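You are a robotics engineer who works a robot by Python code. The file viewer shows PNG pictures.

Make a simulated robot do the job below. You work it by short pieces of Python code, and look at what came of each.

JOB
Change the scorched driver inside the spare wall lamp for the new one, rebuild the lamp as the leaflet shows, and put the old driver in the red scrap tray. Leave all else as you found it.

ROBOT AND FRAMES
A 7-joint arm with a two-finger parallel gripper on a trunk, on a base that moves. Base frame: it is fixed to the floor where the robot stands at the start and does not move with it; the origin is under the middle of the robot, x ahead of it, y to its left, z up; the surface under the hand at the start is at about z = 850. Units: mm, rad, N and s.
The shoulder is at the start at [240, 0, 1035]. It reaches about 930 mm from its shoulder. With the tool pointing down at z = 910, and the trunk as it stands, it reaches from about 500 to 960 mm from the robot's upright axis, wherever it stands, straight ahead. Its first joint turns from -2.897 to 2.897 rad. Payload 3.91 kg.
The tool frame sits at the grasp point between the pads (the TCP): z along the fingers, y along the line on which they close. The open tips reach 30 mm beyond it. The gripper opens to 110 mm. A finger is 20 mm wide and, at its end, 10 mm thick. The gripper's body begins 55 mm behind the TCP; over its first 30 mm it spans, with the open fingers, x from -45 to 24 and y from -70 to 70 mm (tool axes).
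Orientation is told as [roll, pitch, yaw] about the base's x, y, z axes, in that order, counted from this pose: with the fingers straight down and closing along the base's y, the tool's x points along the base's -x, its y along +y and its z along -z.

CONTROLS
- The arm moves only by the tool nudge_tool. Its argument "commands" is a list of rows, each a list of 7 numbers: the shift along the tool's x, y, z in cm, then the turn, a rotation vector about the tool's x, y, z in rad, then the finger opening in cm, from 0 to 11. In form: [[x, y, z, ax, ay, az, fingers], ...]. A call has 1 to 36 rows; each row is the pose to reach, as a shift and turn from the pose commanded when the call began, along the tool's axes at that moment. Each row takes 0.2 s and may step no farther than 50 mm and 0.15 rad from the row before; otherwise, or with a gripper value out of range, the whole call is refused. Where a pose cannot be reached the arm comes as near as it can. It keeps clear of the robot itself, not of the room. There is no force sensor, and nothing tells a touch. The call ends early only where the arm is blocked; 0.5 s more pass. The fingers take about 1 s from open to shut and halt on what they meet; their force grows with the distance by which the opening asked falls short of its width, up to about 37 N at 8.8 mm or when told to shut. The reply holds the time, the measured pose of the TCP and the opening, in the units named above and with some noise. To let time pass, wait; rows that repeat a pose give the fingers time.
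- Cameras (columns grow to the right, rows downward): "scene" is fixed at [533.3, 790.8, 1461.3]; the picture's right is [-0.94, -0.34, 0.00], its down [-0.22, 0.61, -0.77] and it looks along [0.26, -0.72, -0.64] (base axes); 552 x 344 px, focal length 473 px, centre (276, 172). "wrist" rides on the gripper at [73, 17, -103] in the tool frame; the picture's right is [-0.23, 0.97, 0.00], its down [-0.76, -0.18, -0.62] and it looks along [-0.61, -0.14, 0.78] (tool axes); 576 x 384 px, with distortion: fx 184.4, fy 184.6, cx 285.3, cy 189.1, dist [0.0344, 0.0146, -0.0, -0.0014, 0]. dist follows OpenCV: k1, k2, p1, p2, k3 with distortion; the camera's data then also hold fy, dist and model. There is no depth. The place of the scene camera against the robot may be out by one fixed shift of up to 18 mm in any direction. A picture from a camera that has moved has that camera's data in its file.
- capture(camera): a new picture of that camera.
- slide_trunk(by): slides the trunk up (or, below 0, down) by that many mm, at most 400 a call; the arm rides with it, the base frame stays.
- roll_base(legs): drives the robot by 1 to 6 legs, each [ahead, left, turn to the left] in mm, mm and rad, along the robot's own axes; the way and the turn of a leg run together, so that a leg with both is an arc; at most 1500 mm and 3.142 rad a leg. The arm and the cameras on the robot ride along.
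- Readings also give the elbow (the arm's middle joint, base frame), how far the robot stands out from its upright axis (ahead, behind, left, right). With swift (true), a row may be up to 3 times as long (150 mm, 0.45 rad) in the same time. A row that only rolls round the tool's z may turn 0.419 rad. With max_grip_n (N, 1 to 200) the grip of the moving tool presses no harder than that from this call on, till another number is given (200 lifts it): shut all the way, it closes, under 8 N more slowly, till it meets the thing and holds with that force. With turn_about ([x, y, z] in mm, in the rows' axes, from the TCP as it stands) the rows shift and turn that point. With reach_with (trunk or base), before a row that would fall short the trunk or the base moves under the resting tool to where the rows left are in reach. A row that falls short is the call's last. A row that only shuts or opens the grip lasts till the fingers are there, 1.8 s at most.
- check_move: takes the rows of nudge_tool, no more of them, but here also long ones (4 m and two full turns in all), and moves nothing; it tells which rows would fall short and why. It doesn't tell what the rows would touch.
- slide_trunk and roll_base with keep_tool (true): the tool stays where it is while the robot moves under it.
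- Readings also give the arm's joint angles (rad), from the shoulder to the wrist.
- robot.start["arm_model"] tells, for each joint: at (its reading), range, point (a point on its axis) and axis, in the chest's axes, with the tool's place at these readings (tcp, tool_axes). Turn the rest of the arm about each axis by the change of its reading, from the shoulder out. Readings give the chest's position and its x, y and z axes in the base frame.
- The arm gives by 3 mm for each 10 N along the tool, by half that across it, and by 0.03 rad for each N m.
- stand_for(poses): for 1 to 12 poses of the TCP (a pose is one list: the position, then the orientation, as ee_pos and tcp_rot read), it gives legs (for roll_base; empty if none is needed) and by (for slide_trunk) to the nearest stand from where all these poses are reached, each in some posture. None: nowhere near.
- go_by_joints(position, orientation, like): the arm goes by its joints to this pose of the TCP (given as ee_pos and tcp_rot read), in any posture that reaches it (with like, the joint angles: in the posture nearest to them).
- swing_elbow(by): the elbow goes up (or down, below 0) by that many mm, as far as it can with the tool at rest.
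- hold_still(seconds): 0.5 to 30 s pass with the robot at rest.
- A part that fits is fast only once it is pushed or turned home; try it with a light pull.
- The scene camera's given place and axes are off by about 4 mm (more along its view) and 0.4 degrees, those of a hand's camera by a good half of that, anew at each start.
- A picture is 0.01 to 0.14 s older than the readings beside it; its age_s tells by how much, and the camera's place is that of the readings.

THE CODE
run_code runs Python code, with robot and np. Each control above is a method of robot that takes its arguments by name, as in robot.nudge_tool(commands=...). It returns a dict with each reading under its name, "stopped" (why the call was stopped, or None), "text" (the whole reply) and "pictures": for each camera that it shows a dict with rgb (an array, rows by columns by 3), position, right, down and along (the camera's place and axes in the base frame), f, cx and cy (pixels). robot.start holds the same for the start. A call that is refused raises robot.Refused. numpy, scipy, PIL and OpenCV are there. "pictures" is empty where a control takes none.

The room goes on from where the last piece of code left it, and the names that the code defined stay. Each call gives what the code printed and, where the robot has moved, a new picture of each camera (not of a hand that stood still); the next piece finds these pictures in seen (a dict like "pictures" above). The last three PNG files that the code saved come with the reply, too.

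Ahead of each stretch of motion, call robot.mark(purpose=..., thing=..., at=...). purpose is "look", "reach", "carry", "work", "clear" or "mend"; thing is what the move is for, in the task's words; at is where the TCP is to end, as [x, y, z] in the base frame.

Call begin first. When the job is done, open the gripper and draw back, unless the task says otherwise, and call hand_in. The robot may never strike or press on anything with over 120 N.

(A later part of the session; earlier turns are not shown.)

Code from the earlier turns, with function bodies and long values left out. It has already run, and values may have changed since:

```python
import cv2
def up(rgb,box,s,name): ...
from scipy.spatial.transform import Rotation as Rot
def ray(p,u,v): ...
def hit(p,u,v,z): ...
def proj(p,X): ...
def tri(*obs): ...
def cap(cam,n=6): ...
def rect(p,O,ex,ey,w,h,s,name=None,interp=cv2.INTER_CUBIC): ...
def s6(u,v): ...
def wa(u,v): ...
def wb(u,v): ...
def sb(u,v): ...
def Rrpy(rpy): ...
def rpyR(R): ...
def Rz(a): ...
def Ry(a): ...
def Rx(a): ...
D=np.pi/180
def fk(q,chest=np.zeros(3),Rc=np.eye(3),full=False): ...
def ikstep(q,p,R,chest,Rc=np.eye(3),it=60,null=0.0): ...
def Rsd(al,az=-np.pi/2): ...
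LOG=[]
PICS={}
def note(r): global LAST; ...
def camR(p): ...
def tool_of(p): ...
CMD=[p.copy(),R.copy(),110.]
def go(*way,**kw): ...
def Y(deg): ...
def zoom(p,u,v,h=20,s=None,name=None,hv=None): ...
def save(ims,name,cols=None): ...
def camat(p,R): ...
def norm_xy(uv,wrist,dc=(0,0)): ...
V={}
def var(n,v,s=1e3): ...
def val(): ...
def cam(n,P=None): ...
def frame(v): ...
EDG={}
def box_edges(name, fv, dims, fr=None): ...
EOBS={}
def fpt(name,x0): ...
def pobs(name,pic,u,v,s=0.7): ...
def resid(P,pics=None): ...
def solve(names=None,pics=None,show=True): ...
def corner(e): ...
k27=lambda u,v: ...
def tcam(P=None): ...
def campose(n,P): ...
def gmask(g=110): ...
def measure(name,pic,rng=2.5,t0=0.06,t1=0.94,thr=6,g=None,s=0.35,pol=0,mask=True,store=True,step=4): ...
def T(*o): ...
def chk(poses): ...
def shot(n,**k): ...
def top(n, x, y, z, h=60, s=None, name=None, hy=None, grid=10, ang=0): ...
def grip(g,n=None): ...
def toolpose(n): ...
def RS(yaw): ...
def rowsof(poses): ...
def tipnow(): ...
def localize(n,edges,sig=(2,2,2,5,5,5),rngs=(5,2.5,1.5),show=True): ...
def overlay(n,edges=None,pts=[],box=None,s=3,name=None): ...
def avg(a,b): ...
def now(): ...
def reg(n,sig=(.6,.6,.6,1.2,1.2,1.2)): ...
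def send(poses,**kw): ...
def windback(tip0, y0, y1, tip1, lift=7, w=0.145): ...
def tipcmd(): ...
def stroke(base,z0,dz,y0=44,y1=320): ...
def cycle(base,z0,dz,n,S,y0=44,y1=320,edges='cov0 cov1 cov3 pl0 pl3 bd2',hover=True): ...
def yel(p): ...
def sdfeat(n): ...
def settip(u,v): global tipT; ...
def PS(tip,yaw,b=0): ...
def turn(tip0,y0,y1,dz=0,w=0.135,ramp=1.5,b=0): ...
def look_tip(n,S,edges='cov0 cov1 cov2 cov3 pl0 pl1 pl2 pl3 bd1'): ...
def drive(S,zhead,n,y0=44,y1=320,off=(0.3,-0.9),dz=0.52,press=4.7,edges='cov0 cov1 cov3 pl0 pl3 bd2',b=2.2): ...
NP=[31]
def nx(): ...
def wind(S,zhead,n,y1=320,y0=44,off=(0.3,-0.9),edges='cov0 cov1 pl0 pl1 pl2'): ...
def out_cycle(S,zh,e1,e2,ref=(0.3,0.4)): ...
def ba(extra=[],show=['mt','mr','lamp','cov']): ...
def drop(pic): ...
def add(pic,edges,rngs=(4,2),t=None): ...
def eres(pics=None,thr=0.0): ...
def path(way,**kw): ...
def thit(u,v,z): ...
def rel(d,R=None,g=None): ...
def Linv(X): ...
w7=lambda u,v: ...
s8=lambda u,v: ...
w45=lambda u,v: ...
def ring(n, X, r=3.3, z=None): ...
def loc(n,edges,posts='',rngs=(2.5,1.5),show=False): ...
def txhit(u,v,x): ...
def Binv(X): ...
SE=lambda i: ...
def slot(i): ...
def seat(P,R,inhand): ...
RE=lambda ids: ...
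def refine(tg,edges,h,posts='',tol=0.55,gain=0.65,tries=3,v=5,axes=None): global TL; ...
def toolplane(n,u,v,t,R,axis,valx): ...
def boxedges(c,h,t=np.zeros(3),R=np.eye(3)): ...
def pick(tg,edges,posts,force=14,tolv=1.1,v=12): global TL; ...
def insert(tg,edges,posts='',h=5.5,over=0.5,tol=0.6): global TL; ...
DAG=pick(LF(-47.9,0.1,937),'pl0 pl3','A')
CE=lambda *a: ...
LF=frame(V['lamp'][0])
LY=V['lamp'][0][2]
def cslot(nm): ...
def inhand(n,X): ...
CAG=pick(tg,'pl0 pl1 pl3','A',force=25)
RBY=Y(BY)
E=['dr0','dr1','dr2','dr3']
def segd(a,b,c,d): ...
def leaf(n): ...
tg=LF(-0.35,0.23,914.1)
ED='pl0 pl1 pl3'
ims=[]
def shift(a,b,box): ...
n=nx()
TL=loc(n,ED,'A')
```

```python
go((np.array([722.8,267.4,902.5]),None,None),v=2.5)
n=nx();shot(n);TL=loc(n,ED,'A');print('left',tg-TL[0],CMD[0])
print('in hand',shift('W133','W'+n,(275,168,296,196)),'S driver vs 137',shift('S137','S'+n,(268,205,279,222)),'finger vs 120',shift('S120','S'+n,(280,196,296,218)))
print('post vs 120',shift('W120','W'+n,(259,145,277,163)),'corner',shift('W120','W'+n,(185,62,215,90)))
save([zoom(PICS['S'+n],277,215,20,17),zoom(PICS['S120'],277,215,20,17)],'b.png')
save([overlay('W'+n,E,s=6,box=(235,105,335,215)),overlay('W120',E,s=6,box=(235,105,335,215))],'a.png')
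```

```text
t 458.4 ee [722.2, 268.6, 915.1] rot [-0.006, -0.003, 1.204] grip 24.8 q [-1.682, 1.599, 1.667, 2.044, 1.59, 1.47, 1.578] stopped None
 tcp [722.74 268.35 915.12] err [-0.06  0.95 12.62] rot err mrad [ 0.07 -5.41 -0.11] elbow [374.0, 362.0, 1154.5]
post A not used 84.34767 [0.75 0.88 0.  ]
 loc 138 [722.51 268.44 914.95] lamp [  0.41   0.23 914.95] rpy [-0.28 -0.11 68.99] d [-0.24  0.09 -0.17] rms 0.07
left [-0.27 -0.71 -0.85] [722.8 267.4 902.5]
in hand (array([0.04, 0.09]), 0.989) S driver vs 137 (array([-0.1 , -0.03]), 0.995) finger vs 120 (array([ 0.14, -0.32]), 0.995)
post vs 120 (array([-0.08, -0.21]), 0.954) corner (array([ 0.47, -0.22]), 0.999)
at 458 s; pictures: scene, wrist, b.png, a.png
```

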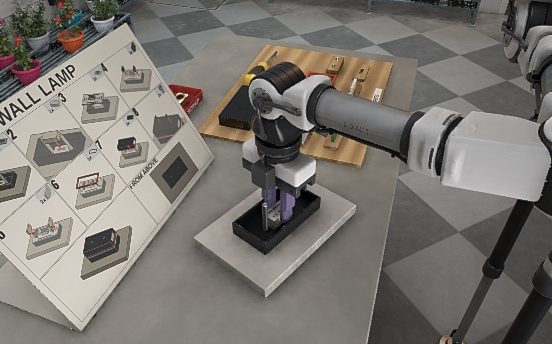

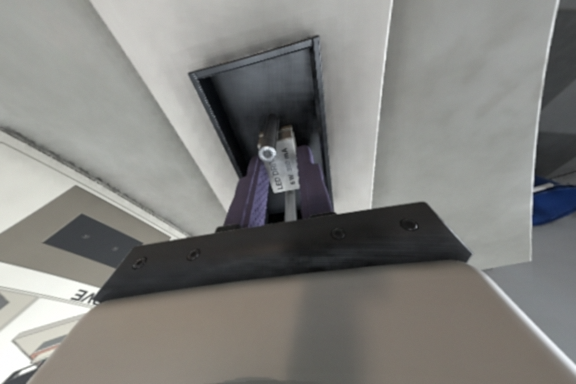

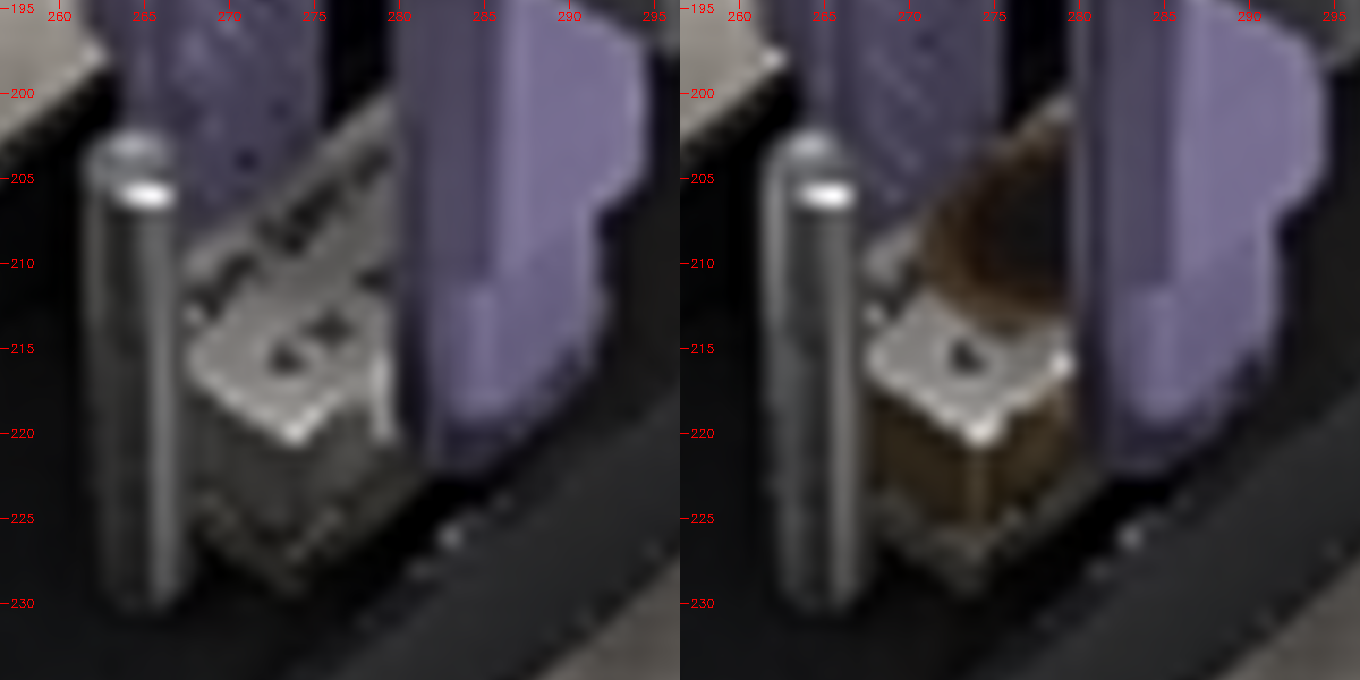

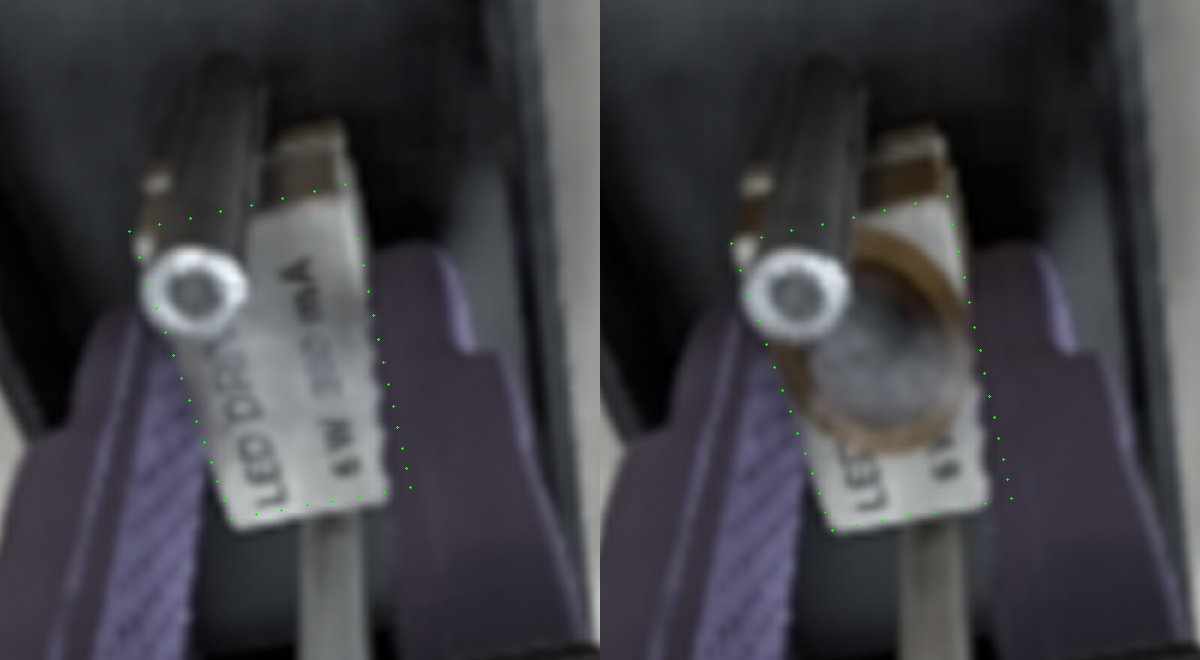

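```python
robot.mark(purpose='clear',thing='new driver',at=LF(0,0,956).tolist())
go((np.array([722.6,267.4,914.6]),None,None),v=6)
grip(36)
go((np.array([722.3,267.3,955.5]),None,None),v=20)
n=nx();shot(n);nD=n;loc(n,ED,'AB')
tg=np.array([784.8,-28.0,905.0])
robot.mark(purpose='reach',thing='carrier',at=tg.tolist())
go(rel([0,0,30]),(tg+[-3,25,75],RBY,31),(tg+[0.4,-0.3,22],RBY,31),blend=[15,30])
n=nx();shot(n);TL=loc(n,'bd0 bd2');print(tg-TL[0])
save([overlay('W'+nD,E,s=6,box=(235,85,335,205)),overlay('W118',E,s=6,box=(235,85,335,205))],'a.png')
save([zoom(PICS['S'+n],279,213,22,15),zoom(PICS['S117'],279,213,22,15)],'b.png')
```

```text
t 459.4 ee [722.2, 268.6, 915.1] rot [-0.004, -0.001, 1.204] grip 24.8 q [-1.686, 1.604, 1.665, 2.047, 1.587, 1.47, 1.576] stopped None
 tcp [722.8  268.38 915.12] err [0.2  0.98 0.52] rot err mrad [-0.68 -3.16 -0.17] elbow [373.5, 359.6, 1154.9]
t 460.2 ee [722.3, 268.7, 915.4] rot [-0.004, -0.001, 1.204] grip 36.2 q [-1.686, 1.604, 1.665, 2.047, 1.587, 1.47, 1.576] stopped None
 tcp [722.89 268.44 915.42] err [0.29 1.04 0.82] rot err mrad [-0.58 -3.11 -0.12] elbow [373.7, 362.1, 1155.5]
t 461.5 ee [721.4, 268.3, 957.2] rot [-0.004, -0.001, 1.204] grip 36.2 q [-1.693, 1.641, 1.581, 2.051, 1.515, 1.527, 1.581] stopped None
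 tcp [722.22 268.43 956.4 ] err [-0.08  1.13  0.9 ] rot err mrad [ 0.6  -3.21  0.35] elbow [371.9, 362.4, 1174.5]
 loc 139 [721.74 267.92 956.04] lamp [ -0.35   0.77 956.04] rpy [-0.16 -0.09 69.02] d [-0.48 -0.51 -0.36] rms 0.11
t 464.1 ee [785.3, -27.3, 925.7] rot [0.003, -0.002, 1.59] grip 31.1 q [-0.991, 1.67, 1.679, 2.138, 1.543, 1.431, 0.41] stopped None
 tcp [785.78 -27.49 925.59] err [ 0.58  0.81 -1.41] rot err mrad [ 1.32  4.08 -5.59] elbow [604.2, 281.7, 1181.5]
 loc 140 [786.   -27.48 925.84] lamp [-253.17 -164.98  925.84] rpy [ 0.22 -0.08 91.16] d [0.22 0.01 0.26] rms 0.08
[ -1.2   -0.52 -20.84]
at 464 s; pictures: scene, wrist, a.png, b.png
```

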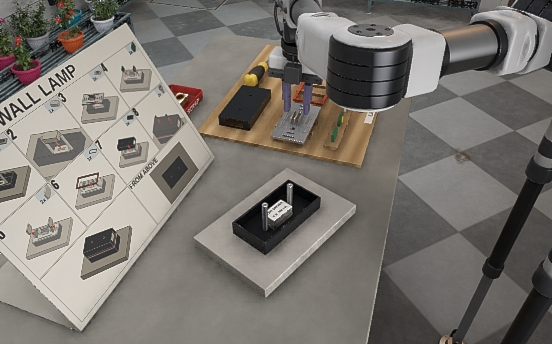

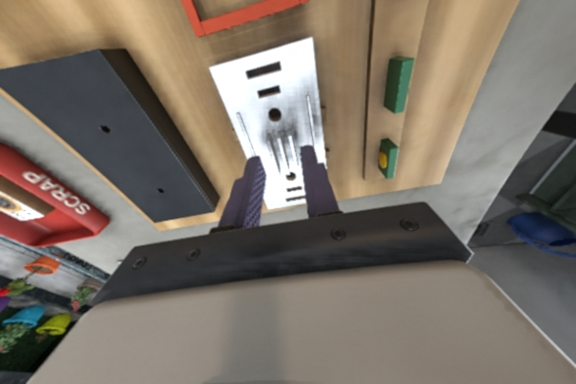

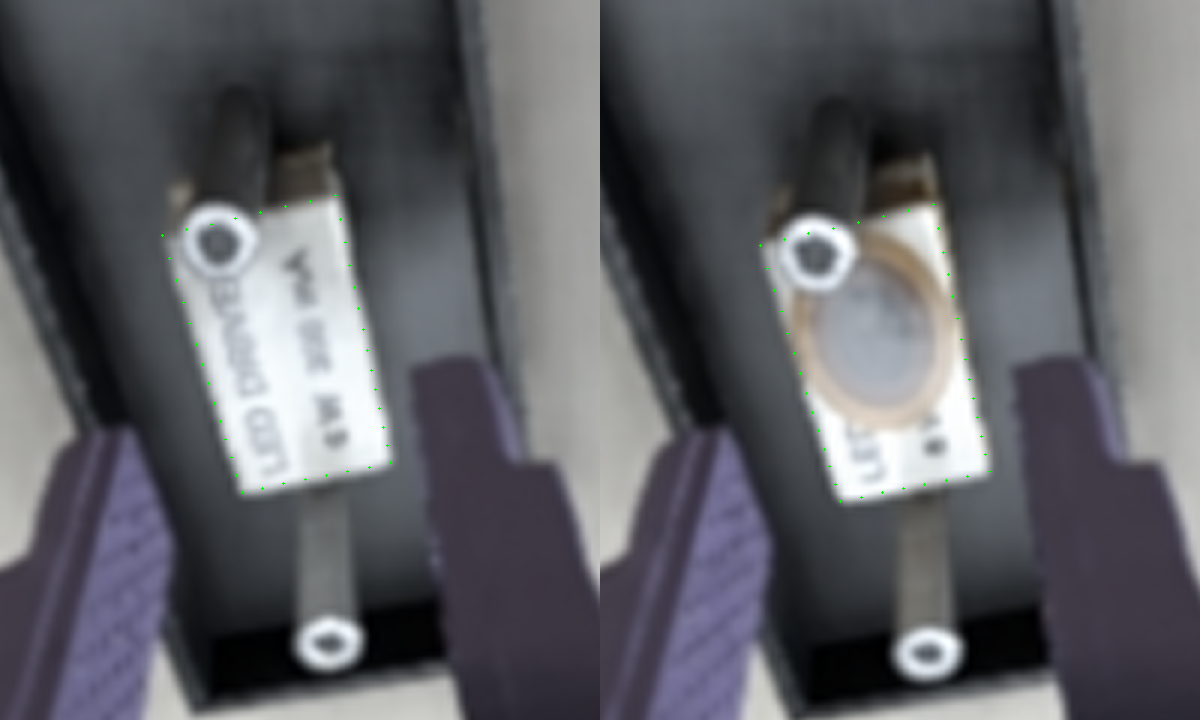

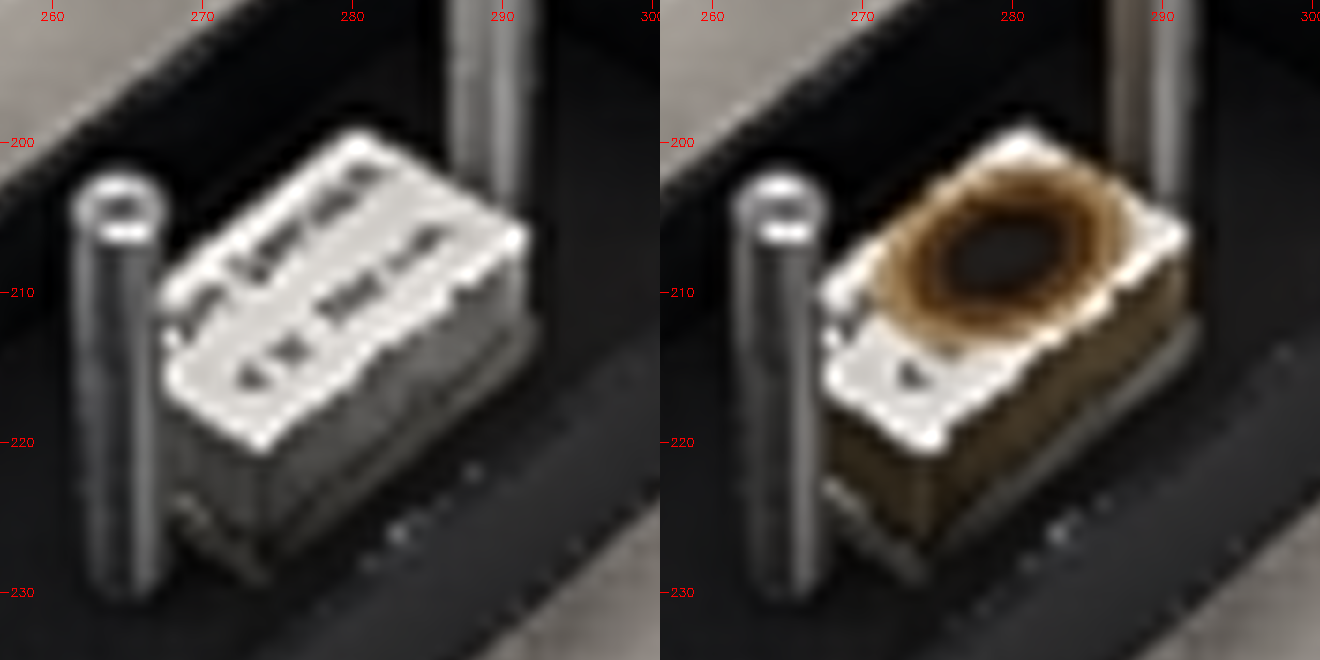

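```python
CAG2=pick(tg,'bd0 bd2','',force=30)
n1=CAG2[-1]
print('in hand vs 112',shift('W112','W'+n1,(235,60,285,110)),shift('W114','W'+n1,(260,112,286,134)),shift('W112','W'+n1,(192,60,215,85)),shift('W112','W'+n1,(303,28,325,52)))
tg=CAG[2].copy()
robot.mark(purpose='carry',thing='carrier onto the posts of the lamp',at=tg.tolist())
go(rel([0,0,85]),(tg+[0,-25,62],DAG[1],0),(tg+[0.4,-0.4,38],DAG[1],0),blend=[35,12])
n=nx();shot(n);TL=loc(n,ED);print(tg-TL[0])
print('in hand vs 114',shift('W114','W'+n,(235,60,285,110)))
save([overlay('W'+n,None,s=4,box=(180,20,350,230)),overlay('W114',None,s=4,box=(180,20,350,230))],'a.png')
```

```text
t 465.2 ee [782.6, -28.5, 905.9] rot [0.003, -0.002, 1.59] grip 31.1 q [-0.988, 1.648, 1.721, 2.142, 1.587, 1.405, 0.401] stopped None
 tcp [783.88 -28.24 906.02] err [-0.61  0.37 -0.14] rot err mrad [ 2.28  3.46 -5.41] elbow [608.0, 280.9, 1170.5]
 loc 141 [783.71 -28.24 905.72] lamp [-254.7  -163.12  905.72] rpy [ 0.21 -0.13 91.16] d [-0.17 -0.   -0.3 ] rms 0.05
  left (tool) [-0.22 -1.1   0.71]
t 465.9 ee [782.4, -28.0, 905.9] rot [0.003, -0.002, 1.602] grip 20.8 q [-0.99, 1.648, 1.723, 2.142, 1.587, 1.405, 0.393] stopped None
 tcp [783.68 -28.46 906.43] err [-0.81  0.15  0.27] rot err mrad [0.97 2.81 4.23] elbow [608.6, 281.7, 1173.1]
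 loc 142 [783.65 -28.46 905.69] lamp [-254.93 -163.15  905.69] rpy [ 0.17 -0.06 91.71] d [-0.02 -0.   -0.74] rms 0.06
in hand vs 112 (array([0.3, 0.8]), 0.992) (array([0.02, 0.06]), 0.928) (array([1.11, 0.87]), 0.997) (array([-0.76,  1.73]), 0.996)
t 468.7 ee [720.5, 268.5, 972.5] rot [-0.001, -0.005, 1.203] grip 20.6 q [-1.695, 1.646, 1.536, 2.051, 1.491, 1.566, 1.581] stopped None
 tcp [721.08 267.81 973.  ] err [-1.24  1.14  0.04] rot err mrad [ 3.39 -2.02 -0.41] elbow [367.1, 360.8, 1174.3]
 loc 143 [720.68 267.96 972.79] lamp [ -0.68   1.76 972.79] rpy [-0.02 -0.22 68.98] d [-0.4   0.15 -0.21] rms 0.14
[  1.24  -0.9  -37.83]
in hand vs 114 (array([0.43, 0.89]), 0.997)
at 469 s; pictures: scene, wrist, a.png
```

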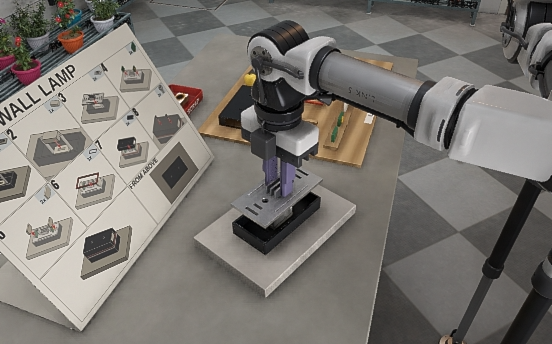

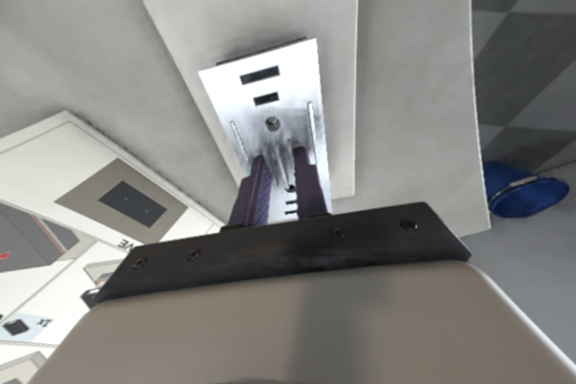

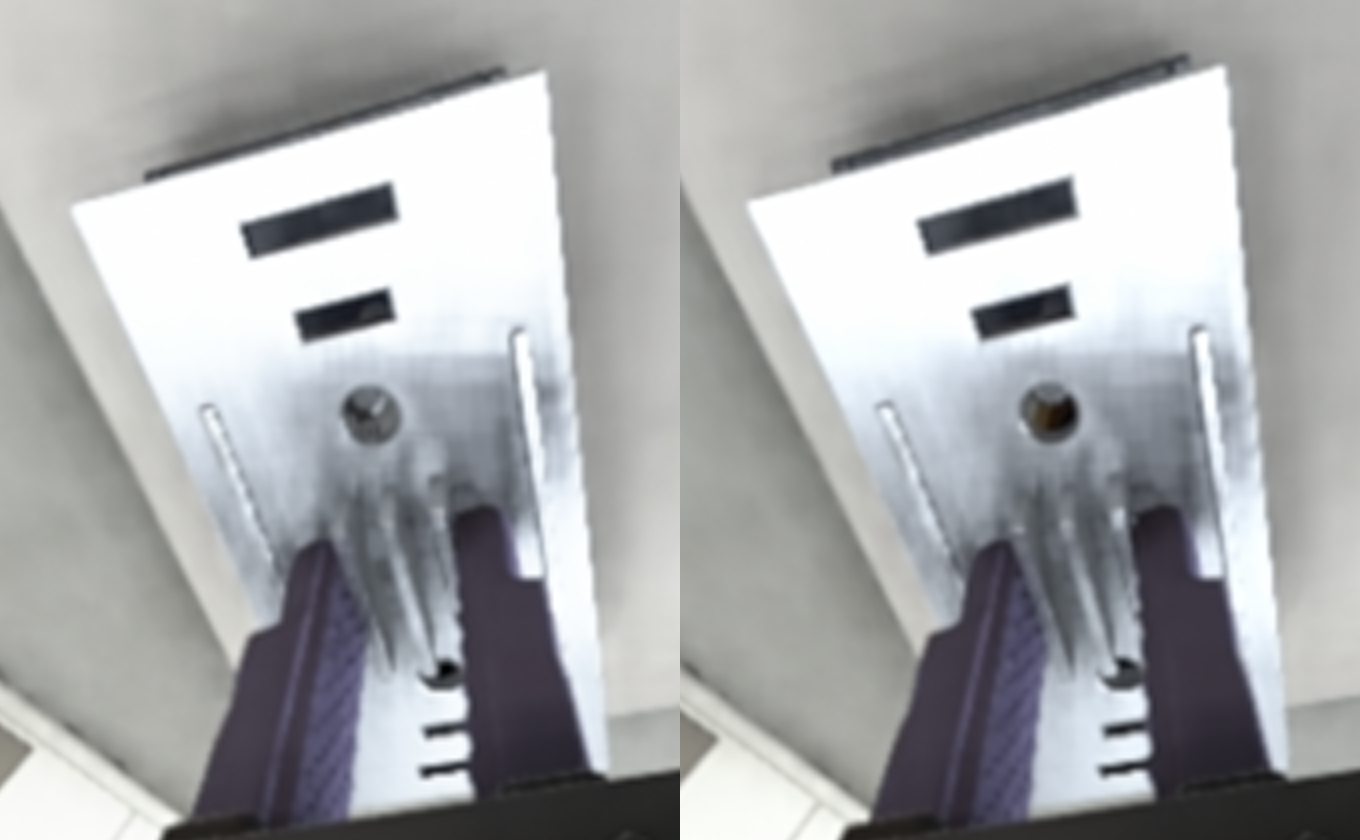

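```python
def pose6(v): 
    R=Rot.from_rotvec(np.array(v[3:])*1e-3).as_matrix()@Rz(LY*D);return np.array(v[:3]),R
def mkrect(name,pv,dims):
    def mk(k):
        def f(P):
            t,R=pose6(P[pv]);u0,u1,v0,v1,z=dims(P);c=[(u0,v0,z),(u1,v0,z),(u1,v1,z),(u0,v1,z)]
            return t+R@np.array(c[k]),t+R@np.array(c[(k+1)%4])
        return f
    for k in range(4): EDG[name+str(k)]=mk(k)
var('cq',[722.3,268.2,901.35,0,0,4.5]);var('cd',[71.2,36.1])
mkrect('ko','cq',lambda P:(-P['cd'][0],P['cd'][0],-P['cd'][1],P['cd'][1],0))
for nm,sg,i in[('kLA',-1,0),('kDA',-1,1),('kLB',1,0),('kDB',1,1)]:
    mkrect(nm,'cq',(lambda sg,i:lambda P:(sg*P['cs'][0+i]-P['cs'][4],sg*P['cs'][0+i]+P['cs'][4],-P['cs'][2+i],P['cs'][2+i],0))(sg,i))
KE=['ko0','ko2','ko3']+['kLA%d'%k for k in range(4)]+['kDA%d'%k for k in range(4)]+['kLB1','kLB3','kDB1','kDB3']
def fitcar(pic,t0,sig=(3,3,1,3,3,15),edges=KE,r0=[0,0,4.5]):
    var('cq',np.r_[t0,r0]);V['cq'][2][:]=sig
    for rg in(2.5,1.5,1.2):
        res=[(e,measure(e,pic,rng=rg,step=3)) for e in edges]
        solve(['cq'],[pic],show=False)
    rms=np.sqrt(np.mean(resid(val(),[pic])**2))
    for e in edges: EOBS.pop((e,pic),None)
    v=V['cq'][0].copy();t,R=toolpose(pic);tc,Rc_=pose6(v)
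    print(pic,'carrier lamp',Linv(v[:3]),'rot',v[3:],'in hand',R.T@(tc-t),'rms',rms.round(2));return v,res
for p,z in[('W110',901.35),('W111',901.35),('W112',901.35),('W113',913),('W114',942.4),('W143',938.5)]:
    v,res=fitcar(p,[722.3,268.2,z])
print(res)
ims=[]
for p,z in[('W110',901.35),('W112',901.35),('W114',942.4),('W143',V['cq'][0][2])]:
    ims.append(top(p,*LF(-31,0,0)[:2],z,h=12,hy=10,s=20,ang=69.02,grid=2))
save(ims,'a.png')
save([overlay('W143',KE,s=5,box=(180,20,350,230))],'b.png')
```

```text
W110 carrier lamp [  0.23   0.35 901.94] rot [-4.03  0.77 -2.88] in hand [-0.42 -0.57 59.62] rms 0.49
W111 carrier lamp [  0.13   0.56 902.37] rot [-3.94  0.51 -2.73] in hand [-0.86  0.06 32.41] rms 0.59
W112 carrier lamp [ -0.07   0.47 903.19] rot [-0.21 -0.49 -3.96] in hand [-0.84  0.23 31.78] rms 0.36
W113 carrier lamp [  0.67   0.16 914.78] rot [-0.21 -0.28 -4.05] in hand [-0.82  0.25 31.84] rms 0.41
W114 carrier lamp [ -0.34   0.81 943.57] rot [-1.17  0.02  0.59] in hand [ 1.2   0.41 32.44] rms 0.3
W143 carrier lamp [  0.89   2.09 940.06] rot [-0.86  0.37 -0.86] in hand [-1.45  0.35 32.74] rms 0.38
[('ko0', (27, 0.13, 0.37)), ('ko2', (38, -0.06, 0.15)), ('ko3', (37, -0.01, 0.24)), ('kLA0', (3, -0.16, 0.02)), ('kLA1', (12, 0.21, 0.03)), ('kLA2', (3, -0.17, 0.05)), ('kLA3', (12, 0.47, 0.05)), ('kDA0', (3, 0.05, 0.01)), ('kDA1', (8, 0.59, 0.05)), ('kDA2', (3, 0.14, 0.02)), ('kDA3', (8, 0.1, 0.06)), ('kLB1', None), ('kLB3', None), ('kDB1', None), ('kDB3', None)]
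at 469 s; pictures: a.png, b.png
```

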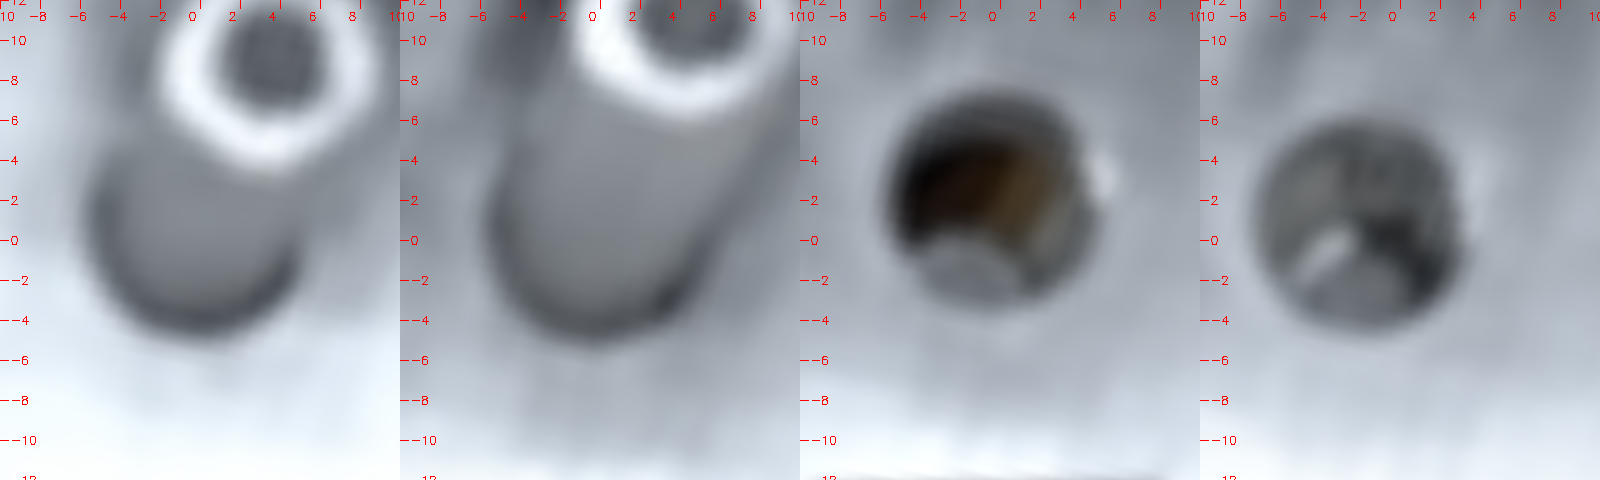

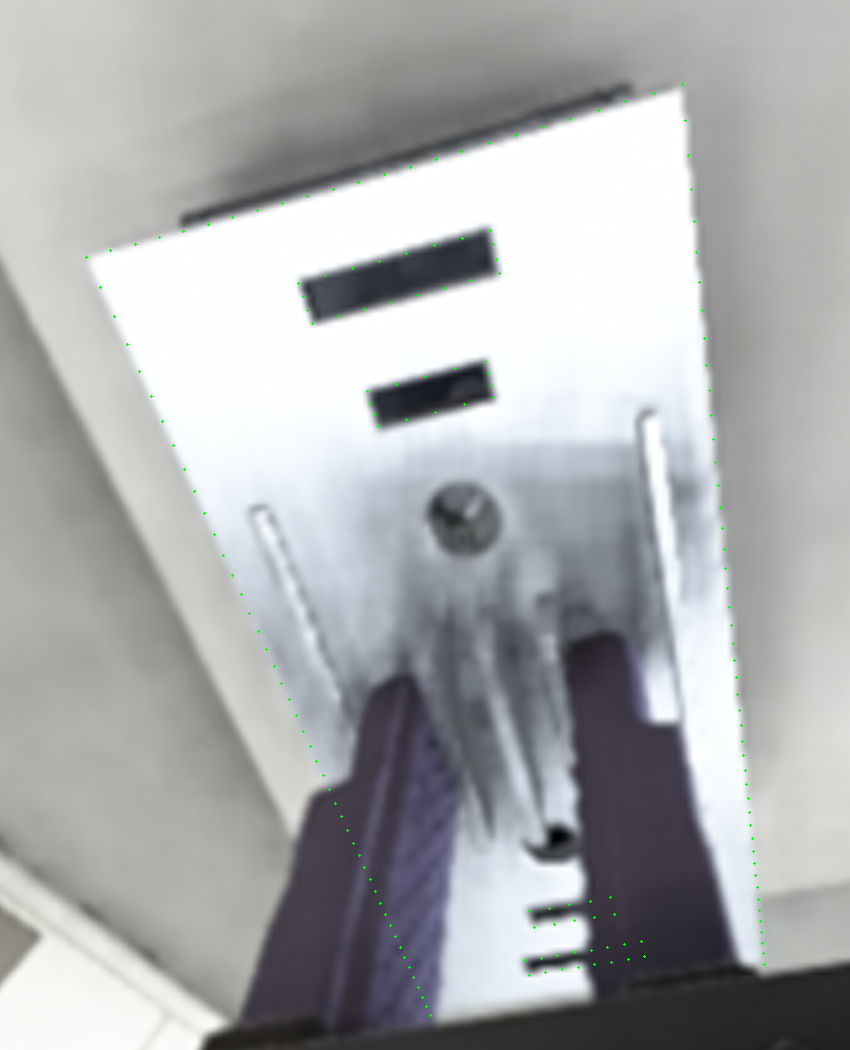

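```python
tg=LF(-1.35,0.15,935.9)
ok=refine(tg,ED,35.3,tol=0.45);print(ok)
n=str(NP[0]-1);fitcar('W'+n,[722.5,268.4,938.4],r0=[0,0,-1])
if ok:
    go(rel([0,0,-7]),v=2.5);n=nx();shot(n);TL=loc(n,ED)
    fitcar('W'+n,[722.5,268.4,TL[0][2]-32.7],r0=[0,0,-1])
save([overlay('W'+n,None,s=4,box=(180,20,350,230)),zoom(PICS['S'+n],277,205,55,6)],'a.png')
```

```text
t 469.3 ee [722.2, 266.8, 971.4] rot [-0.001, -0.003, 1.203] grip 20.6 q [-1.689, 1.644, 1.539, 2.049, 1.492, 1.564, 1.578] stopped None
 tcp [723.54 266.68 970.91] err [ 0.39  0.79 -0.46] rot err mrad [ 1.55 -1.88 -0.1 ] elbow [374.9, 362.1, 1176.6]
 loc 144 [722.61 267.15 970.5 ] lamp [ -0.76  -0.32 970.5 ] rpy [-0.03 -0.13 68.98] d [-0.93  0.47 -0.41] rms 0.14
  left [-0.66 -0.38  0.7 ]
t 469.7 ee [722.0, 266.1, 971.6] rot [-0.001, -0.003, 1.203] grip 20.6 q [-1.691, 1.646, 1.538, 2.053, 1.492, 1.564, 1.574] stopped None
 tcp [722.09 265.82 972.5 ] err [-0.64  0.19  1.14] rot err mrad [ 2.03 -1.09 -1.39] elbow [369.8, 360.3, 1177.0]
 loc 145 [721.56 266.02 972.23] lamp [ -2.18   0.25 972.23] rpy [ 0.   -0.13 68.92] d [-0.52  0.2  -0.27] rms 0.14
  left [ 0.39  0.74 -1.03]
t 470.1 ee [721.5, 266.5, 970.1] rot [-0.001, -0.003, 1.203] grip 20.6 q [-1.689, 1.644, 1.539, 2.047, 1.492, 1.564, 1.578] stopped None
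 tcp [722.5  266.86 970.4 ] err [-0.47  0.74  0.07] rot err mrad [ 2.52 -0.33 -0.47] elbow [370.0, 361.1, 1176.3]
 loc 146 [722.61 266.95 970.55] lamp [ -0.94  -0.4  970.55] rpy [ 0.03 -0.14 68.98] d [0.11 0.09 0.15] rms 0.13
  left [-0.66 -0.18  0.65]
False
W146 carrier lamp [  0.62  -0.06 937.91] rot [-0.04  0.47 -1.42] in hand [-1.48  0.32 32.64] rms 0.43
at 470 s; pictures: scene, wrist, a.png
```

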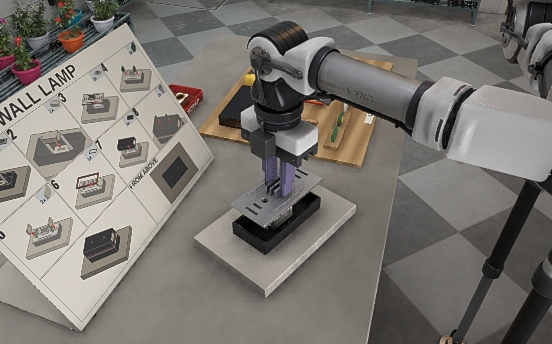

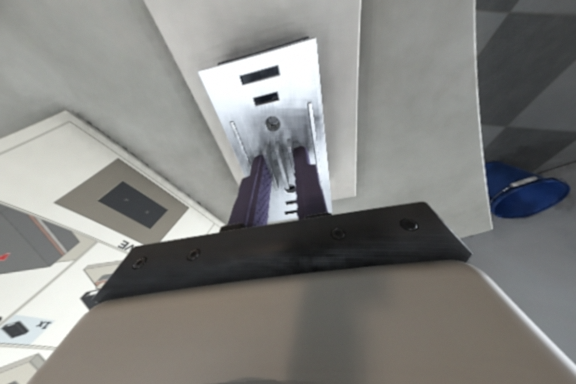

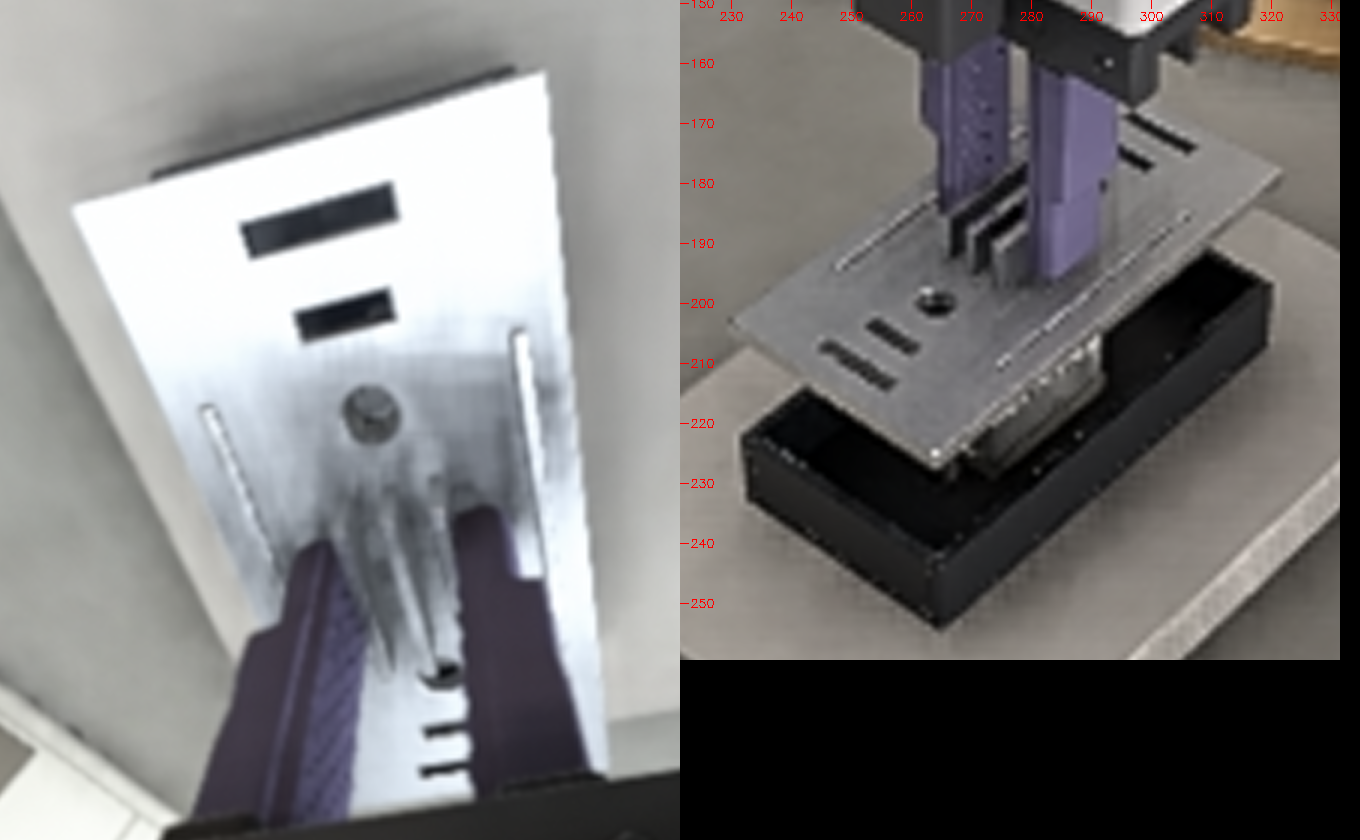

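```python
go(rel([-0.25,0,-6.5]),v=2.2);n=nx();shot(n);TL=loc(n,ED)
fitcar('W'+n,[722.5,268.4,TL[0][2]-32.7],r0=[0,0,-1])
save([overlay('W'+n,None,s=4,box=(180,20,350,230)),zoom(PICS['S'+n],277,205,55,6)],'a.png')
```

```text
t 471.3 ee [722.7, 266.4, 963.6] rot [-0.001, -0.003, 1.203] grip 20.6 q [-1.689, 1.637, 1.553, 2.049, 1.506, 1.555, 1.578] stopped None
 tcp [723.29 266.64 963.87] err [0.57 0.52 0.03] rot err mrad [ 2.68 -0.43 -0.15] elbow [373.9, 360.0, 1170.7]
 loc 147 [722.93 266.88 963.74] lamp [ -0.89  -0.72 963.74] rpy [ 0.05 -0.15 68.99] d [-0.36  0.23 -0.13] rms 0.3
W147 carrier lamp [  0.67  -0.35 931.05] rot [-0.33  0.5  -1.11] in hand [-1.47  0.34 32.7 ] rms 0.44
at 471 s; pictures: scene, wrist, a.png
```

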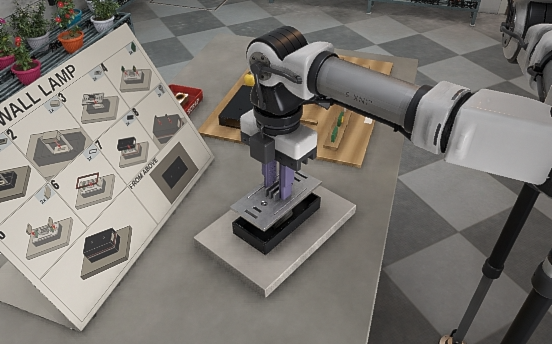

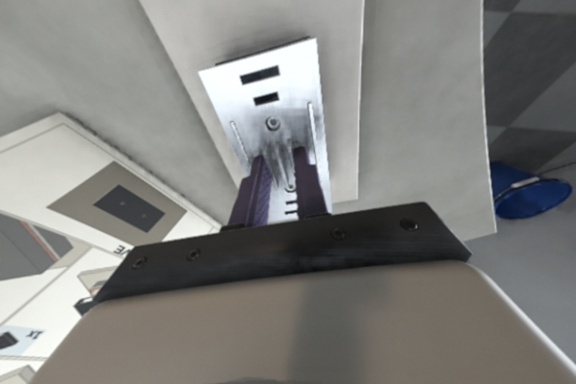

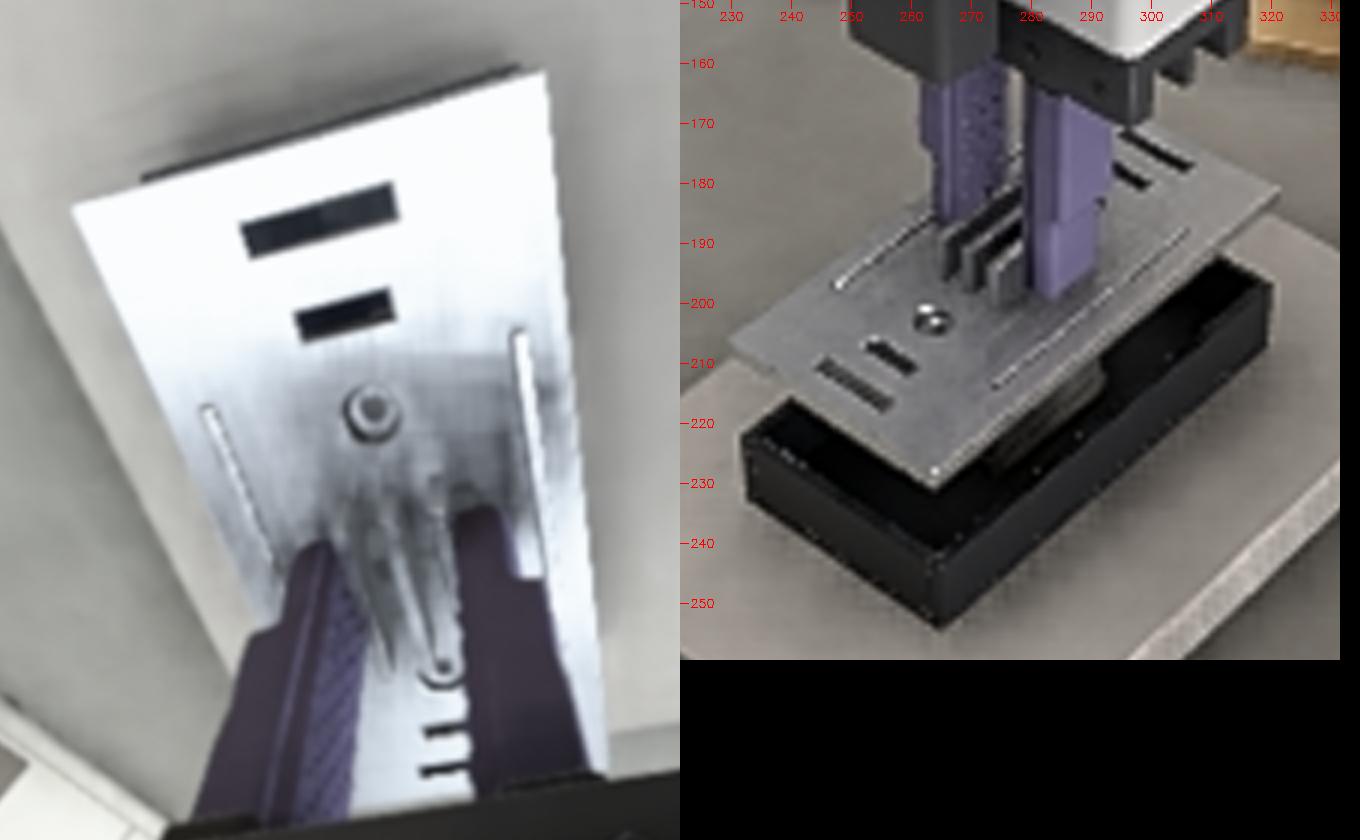

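```python
go(rel([-0.5,0,-22]),rel([-0.5,0,-30.3]),v=5,blend=0);n=nx();shot(n);TL=loc(n,ED,'A')
fitcar('W'+n,[722.5,268.4,TL[0][2]-32.7],r0=[0,0,-1])
print('carrier in scene vs 112',shift('S112','S'+n,(232,205,275,235)),shift('S112','S'+n,(296,175,322,200)))
save([overlay('W'+n,None,s=4,box=(180,20,350,230)),overlay('W112',None,s=4,box=(180,20,350,230))],'a.png')
save([zoom(PICS['S'+n],277,210,55,6),zoom(PICS['S112'],277,210,55,6)],'b.png')
```

```text
t 473.0 ee [722.1, 267.6, 934.3] rot [-0.001, -0.005, 1.203] grip 20.6 q [-1.686, 1.604, 1.613, 2.051, 1.562, 1.52, 1.574] stopped None
 tcp [722.97 267.66 934.16] err [0.74 1.55 0.62] rot err mrad [ 3.38 -0.95 -0.26] elbow [372.6, 362.1, 1158.3]
 loc 148 [722.67 267.21 934.42] lamp [ -0.67  -0.36 934.42] rpy [-0.01 -0.19 69.  ] d [-0.3  -0.45  0.27] rms 0.18
W148 carrier lamp [  0.88  -0.17 902.13] rot [ 0.5  -0.54 -3.86] in hand [-1.45  0.19 32.3 ] rms 0.4
carrier in scene vs 112 (array([-0.1 ,  0.15]), 0.995) (array([-0.31, -0.23]), 0.986)
at 473 s; pictures: scene, wrist, a.png, b.png
```

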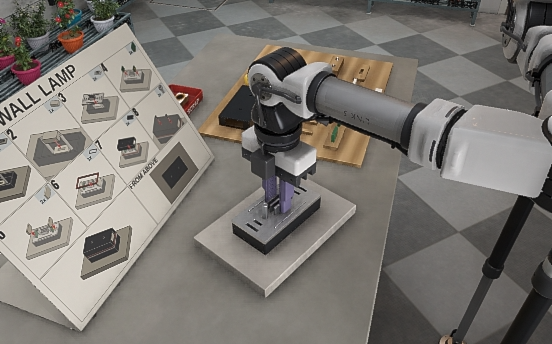

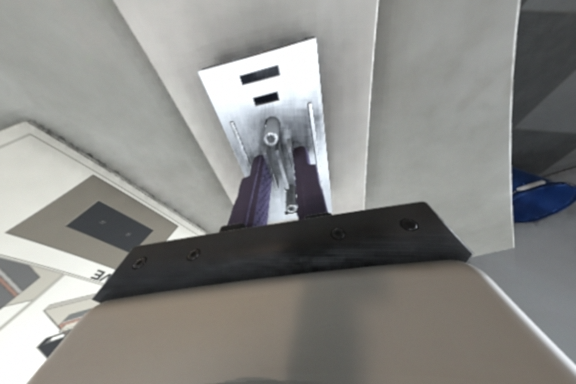

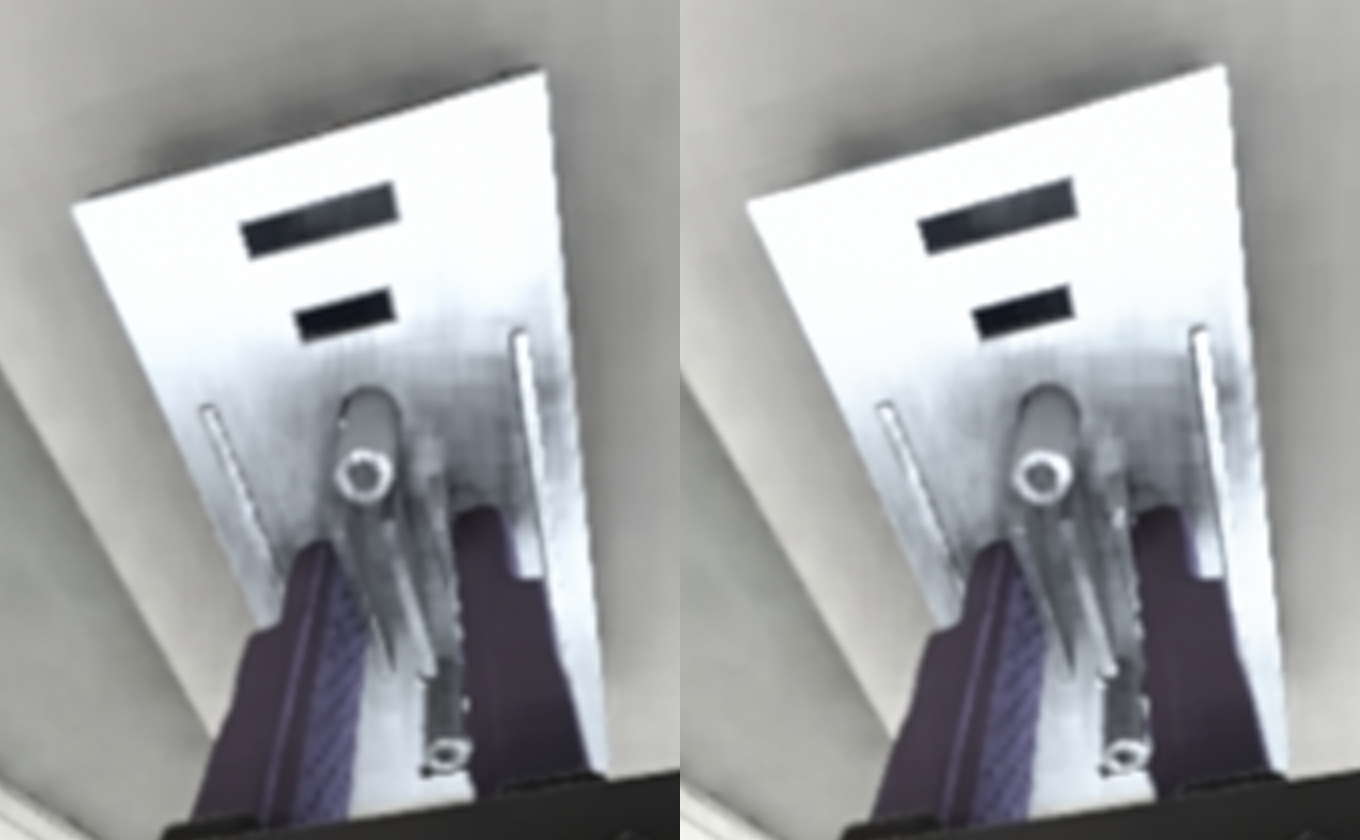

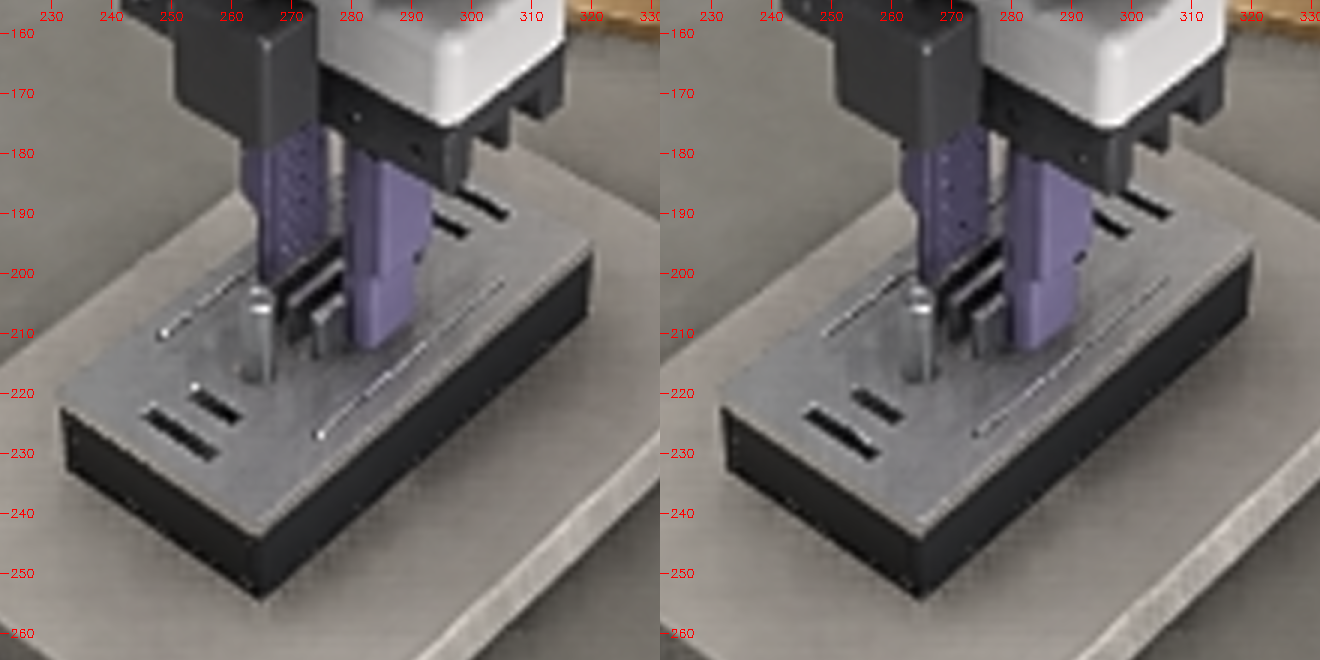

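```python
robot.mark(purpose='work',thing='centre the carrier and press it home',at=(CMD[0]+[-1,-0.5,0]).tolist())
go(rel([-1.1,-0.5,0]),rel([-1.1,-0.5,0]),rel([-1.0,-0.4,-3.5]),v=2,blend=0);n=nx();shot(n);TL=loc(n,ED,'A')
fitcar('W'+n,[722.5,268.4,TL[0][2]-32.7],r0=[0,0,-1])
print('carrier in scene vs 109',shift('S109','S'+n,(232,212,275,240)),'vs148',shift('S148','S'+n,(232,212,275,240)))
```

```text
t 474.1 ee [721.8, 267.5, 934.3] rot [-0.001, -0.005, 1.203] grip 20.6 q [-1.688, 1.604, 1.613, 2.053, 1.564, 1.518, 1.574] stopped None
 tcp [722.64 267.57 934.14] err [1.42 1.85 4.11] rot err mrad [ 3.51 -1.61 -0.37] elbow [372.6, 362.1, 1158.3]
 loc 149 [722.28 267.06 934.52] lamp [ -0.95  -0.05 934.52] rpy [-0.05 -0.21 68.99] d [-0.36 -0.51  0.37] rms 0.24
W149 carrier lamp [  0.6    0.11 902.27] rot [ 0.44 -0.6  -4.08] in hand [-1.44  0.19 32.25] rms 0.39
carrier in scene vs 109 (array([0.13, 0.29]), 0.977) vs148 (array([ 0.08, -0.01]), 0.997)
at 474 s; pictures: scene, wrist
```

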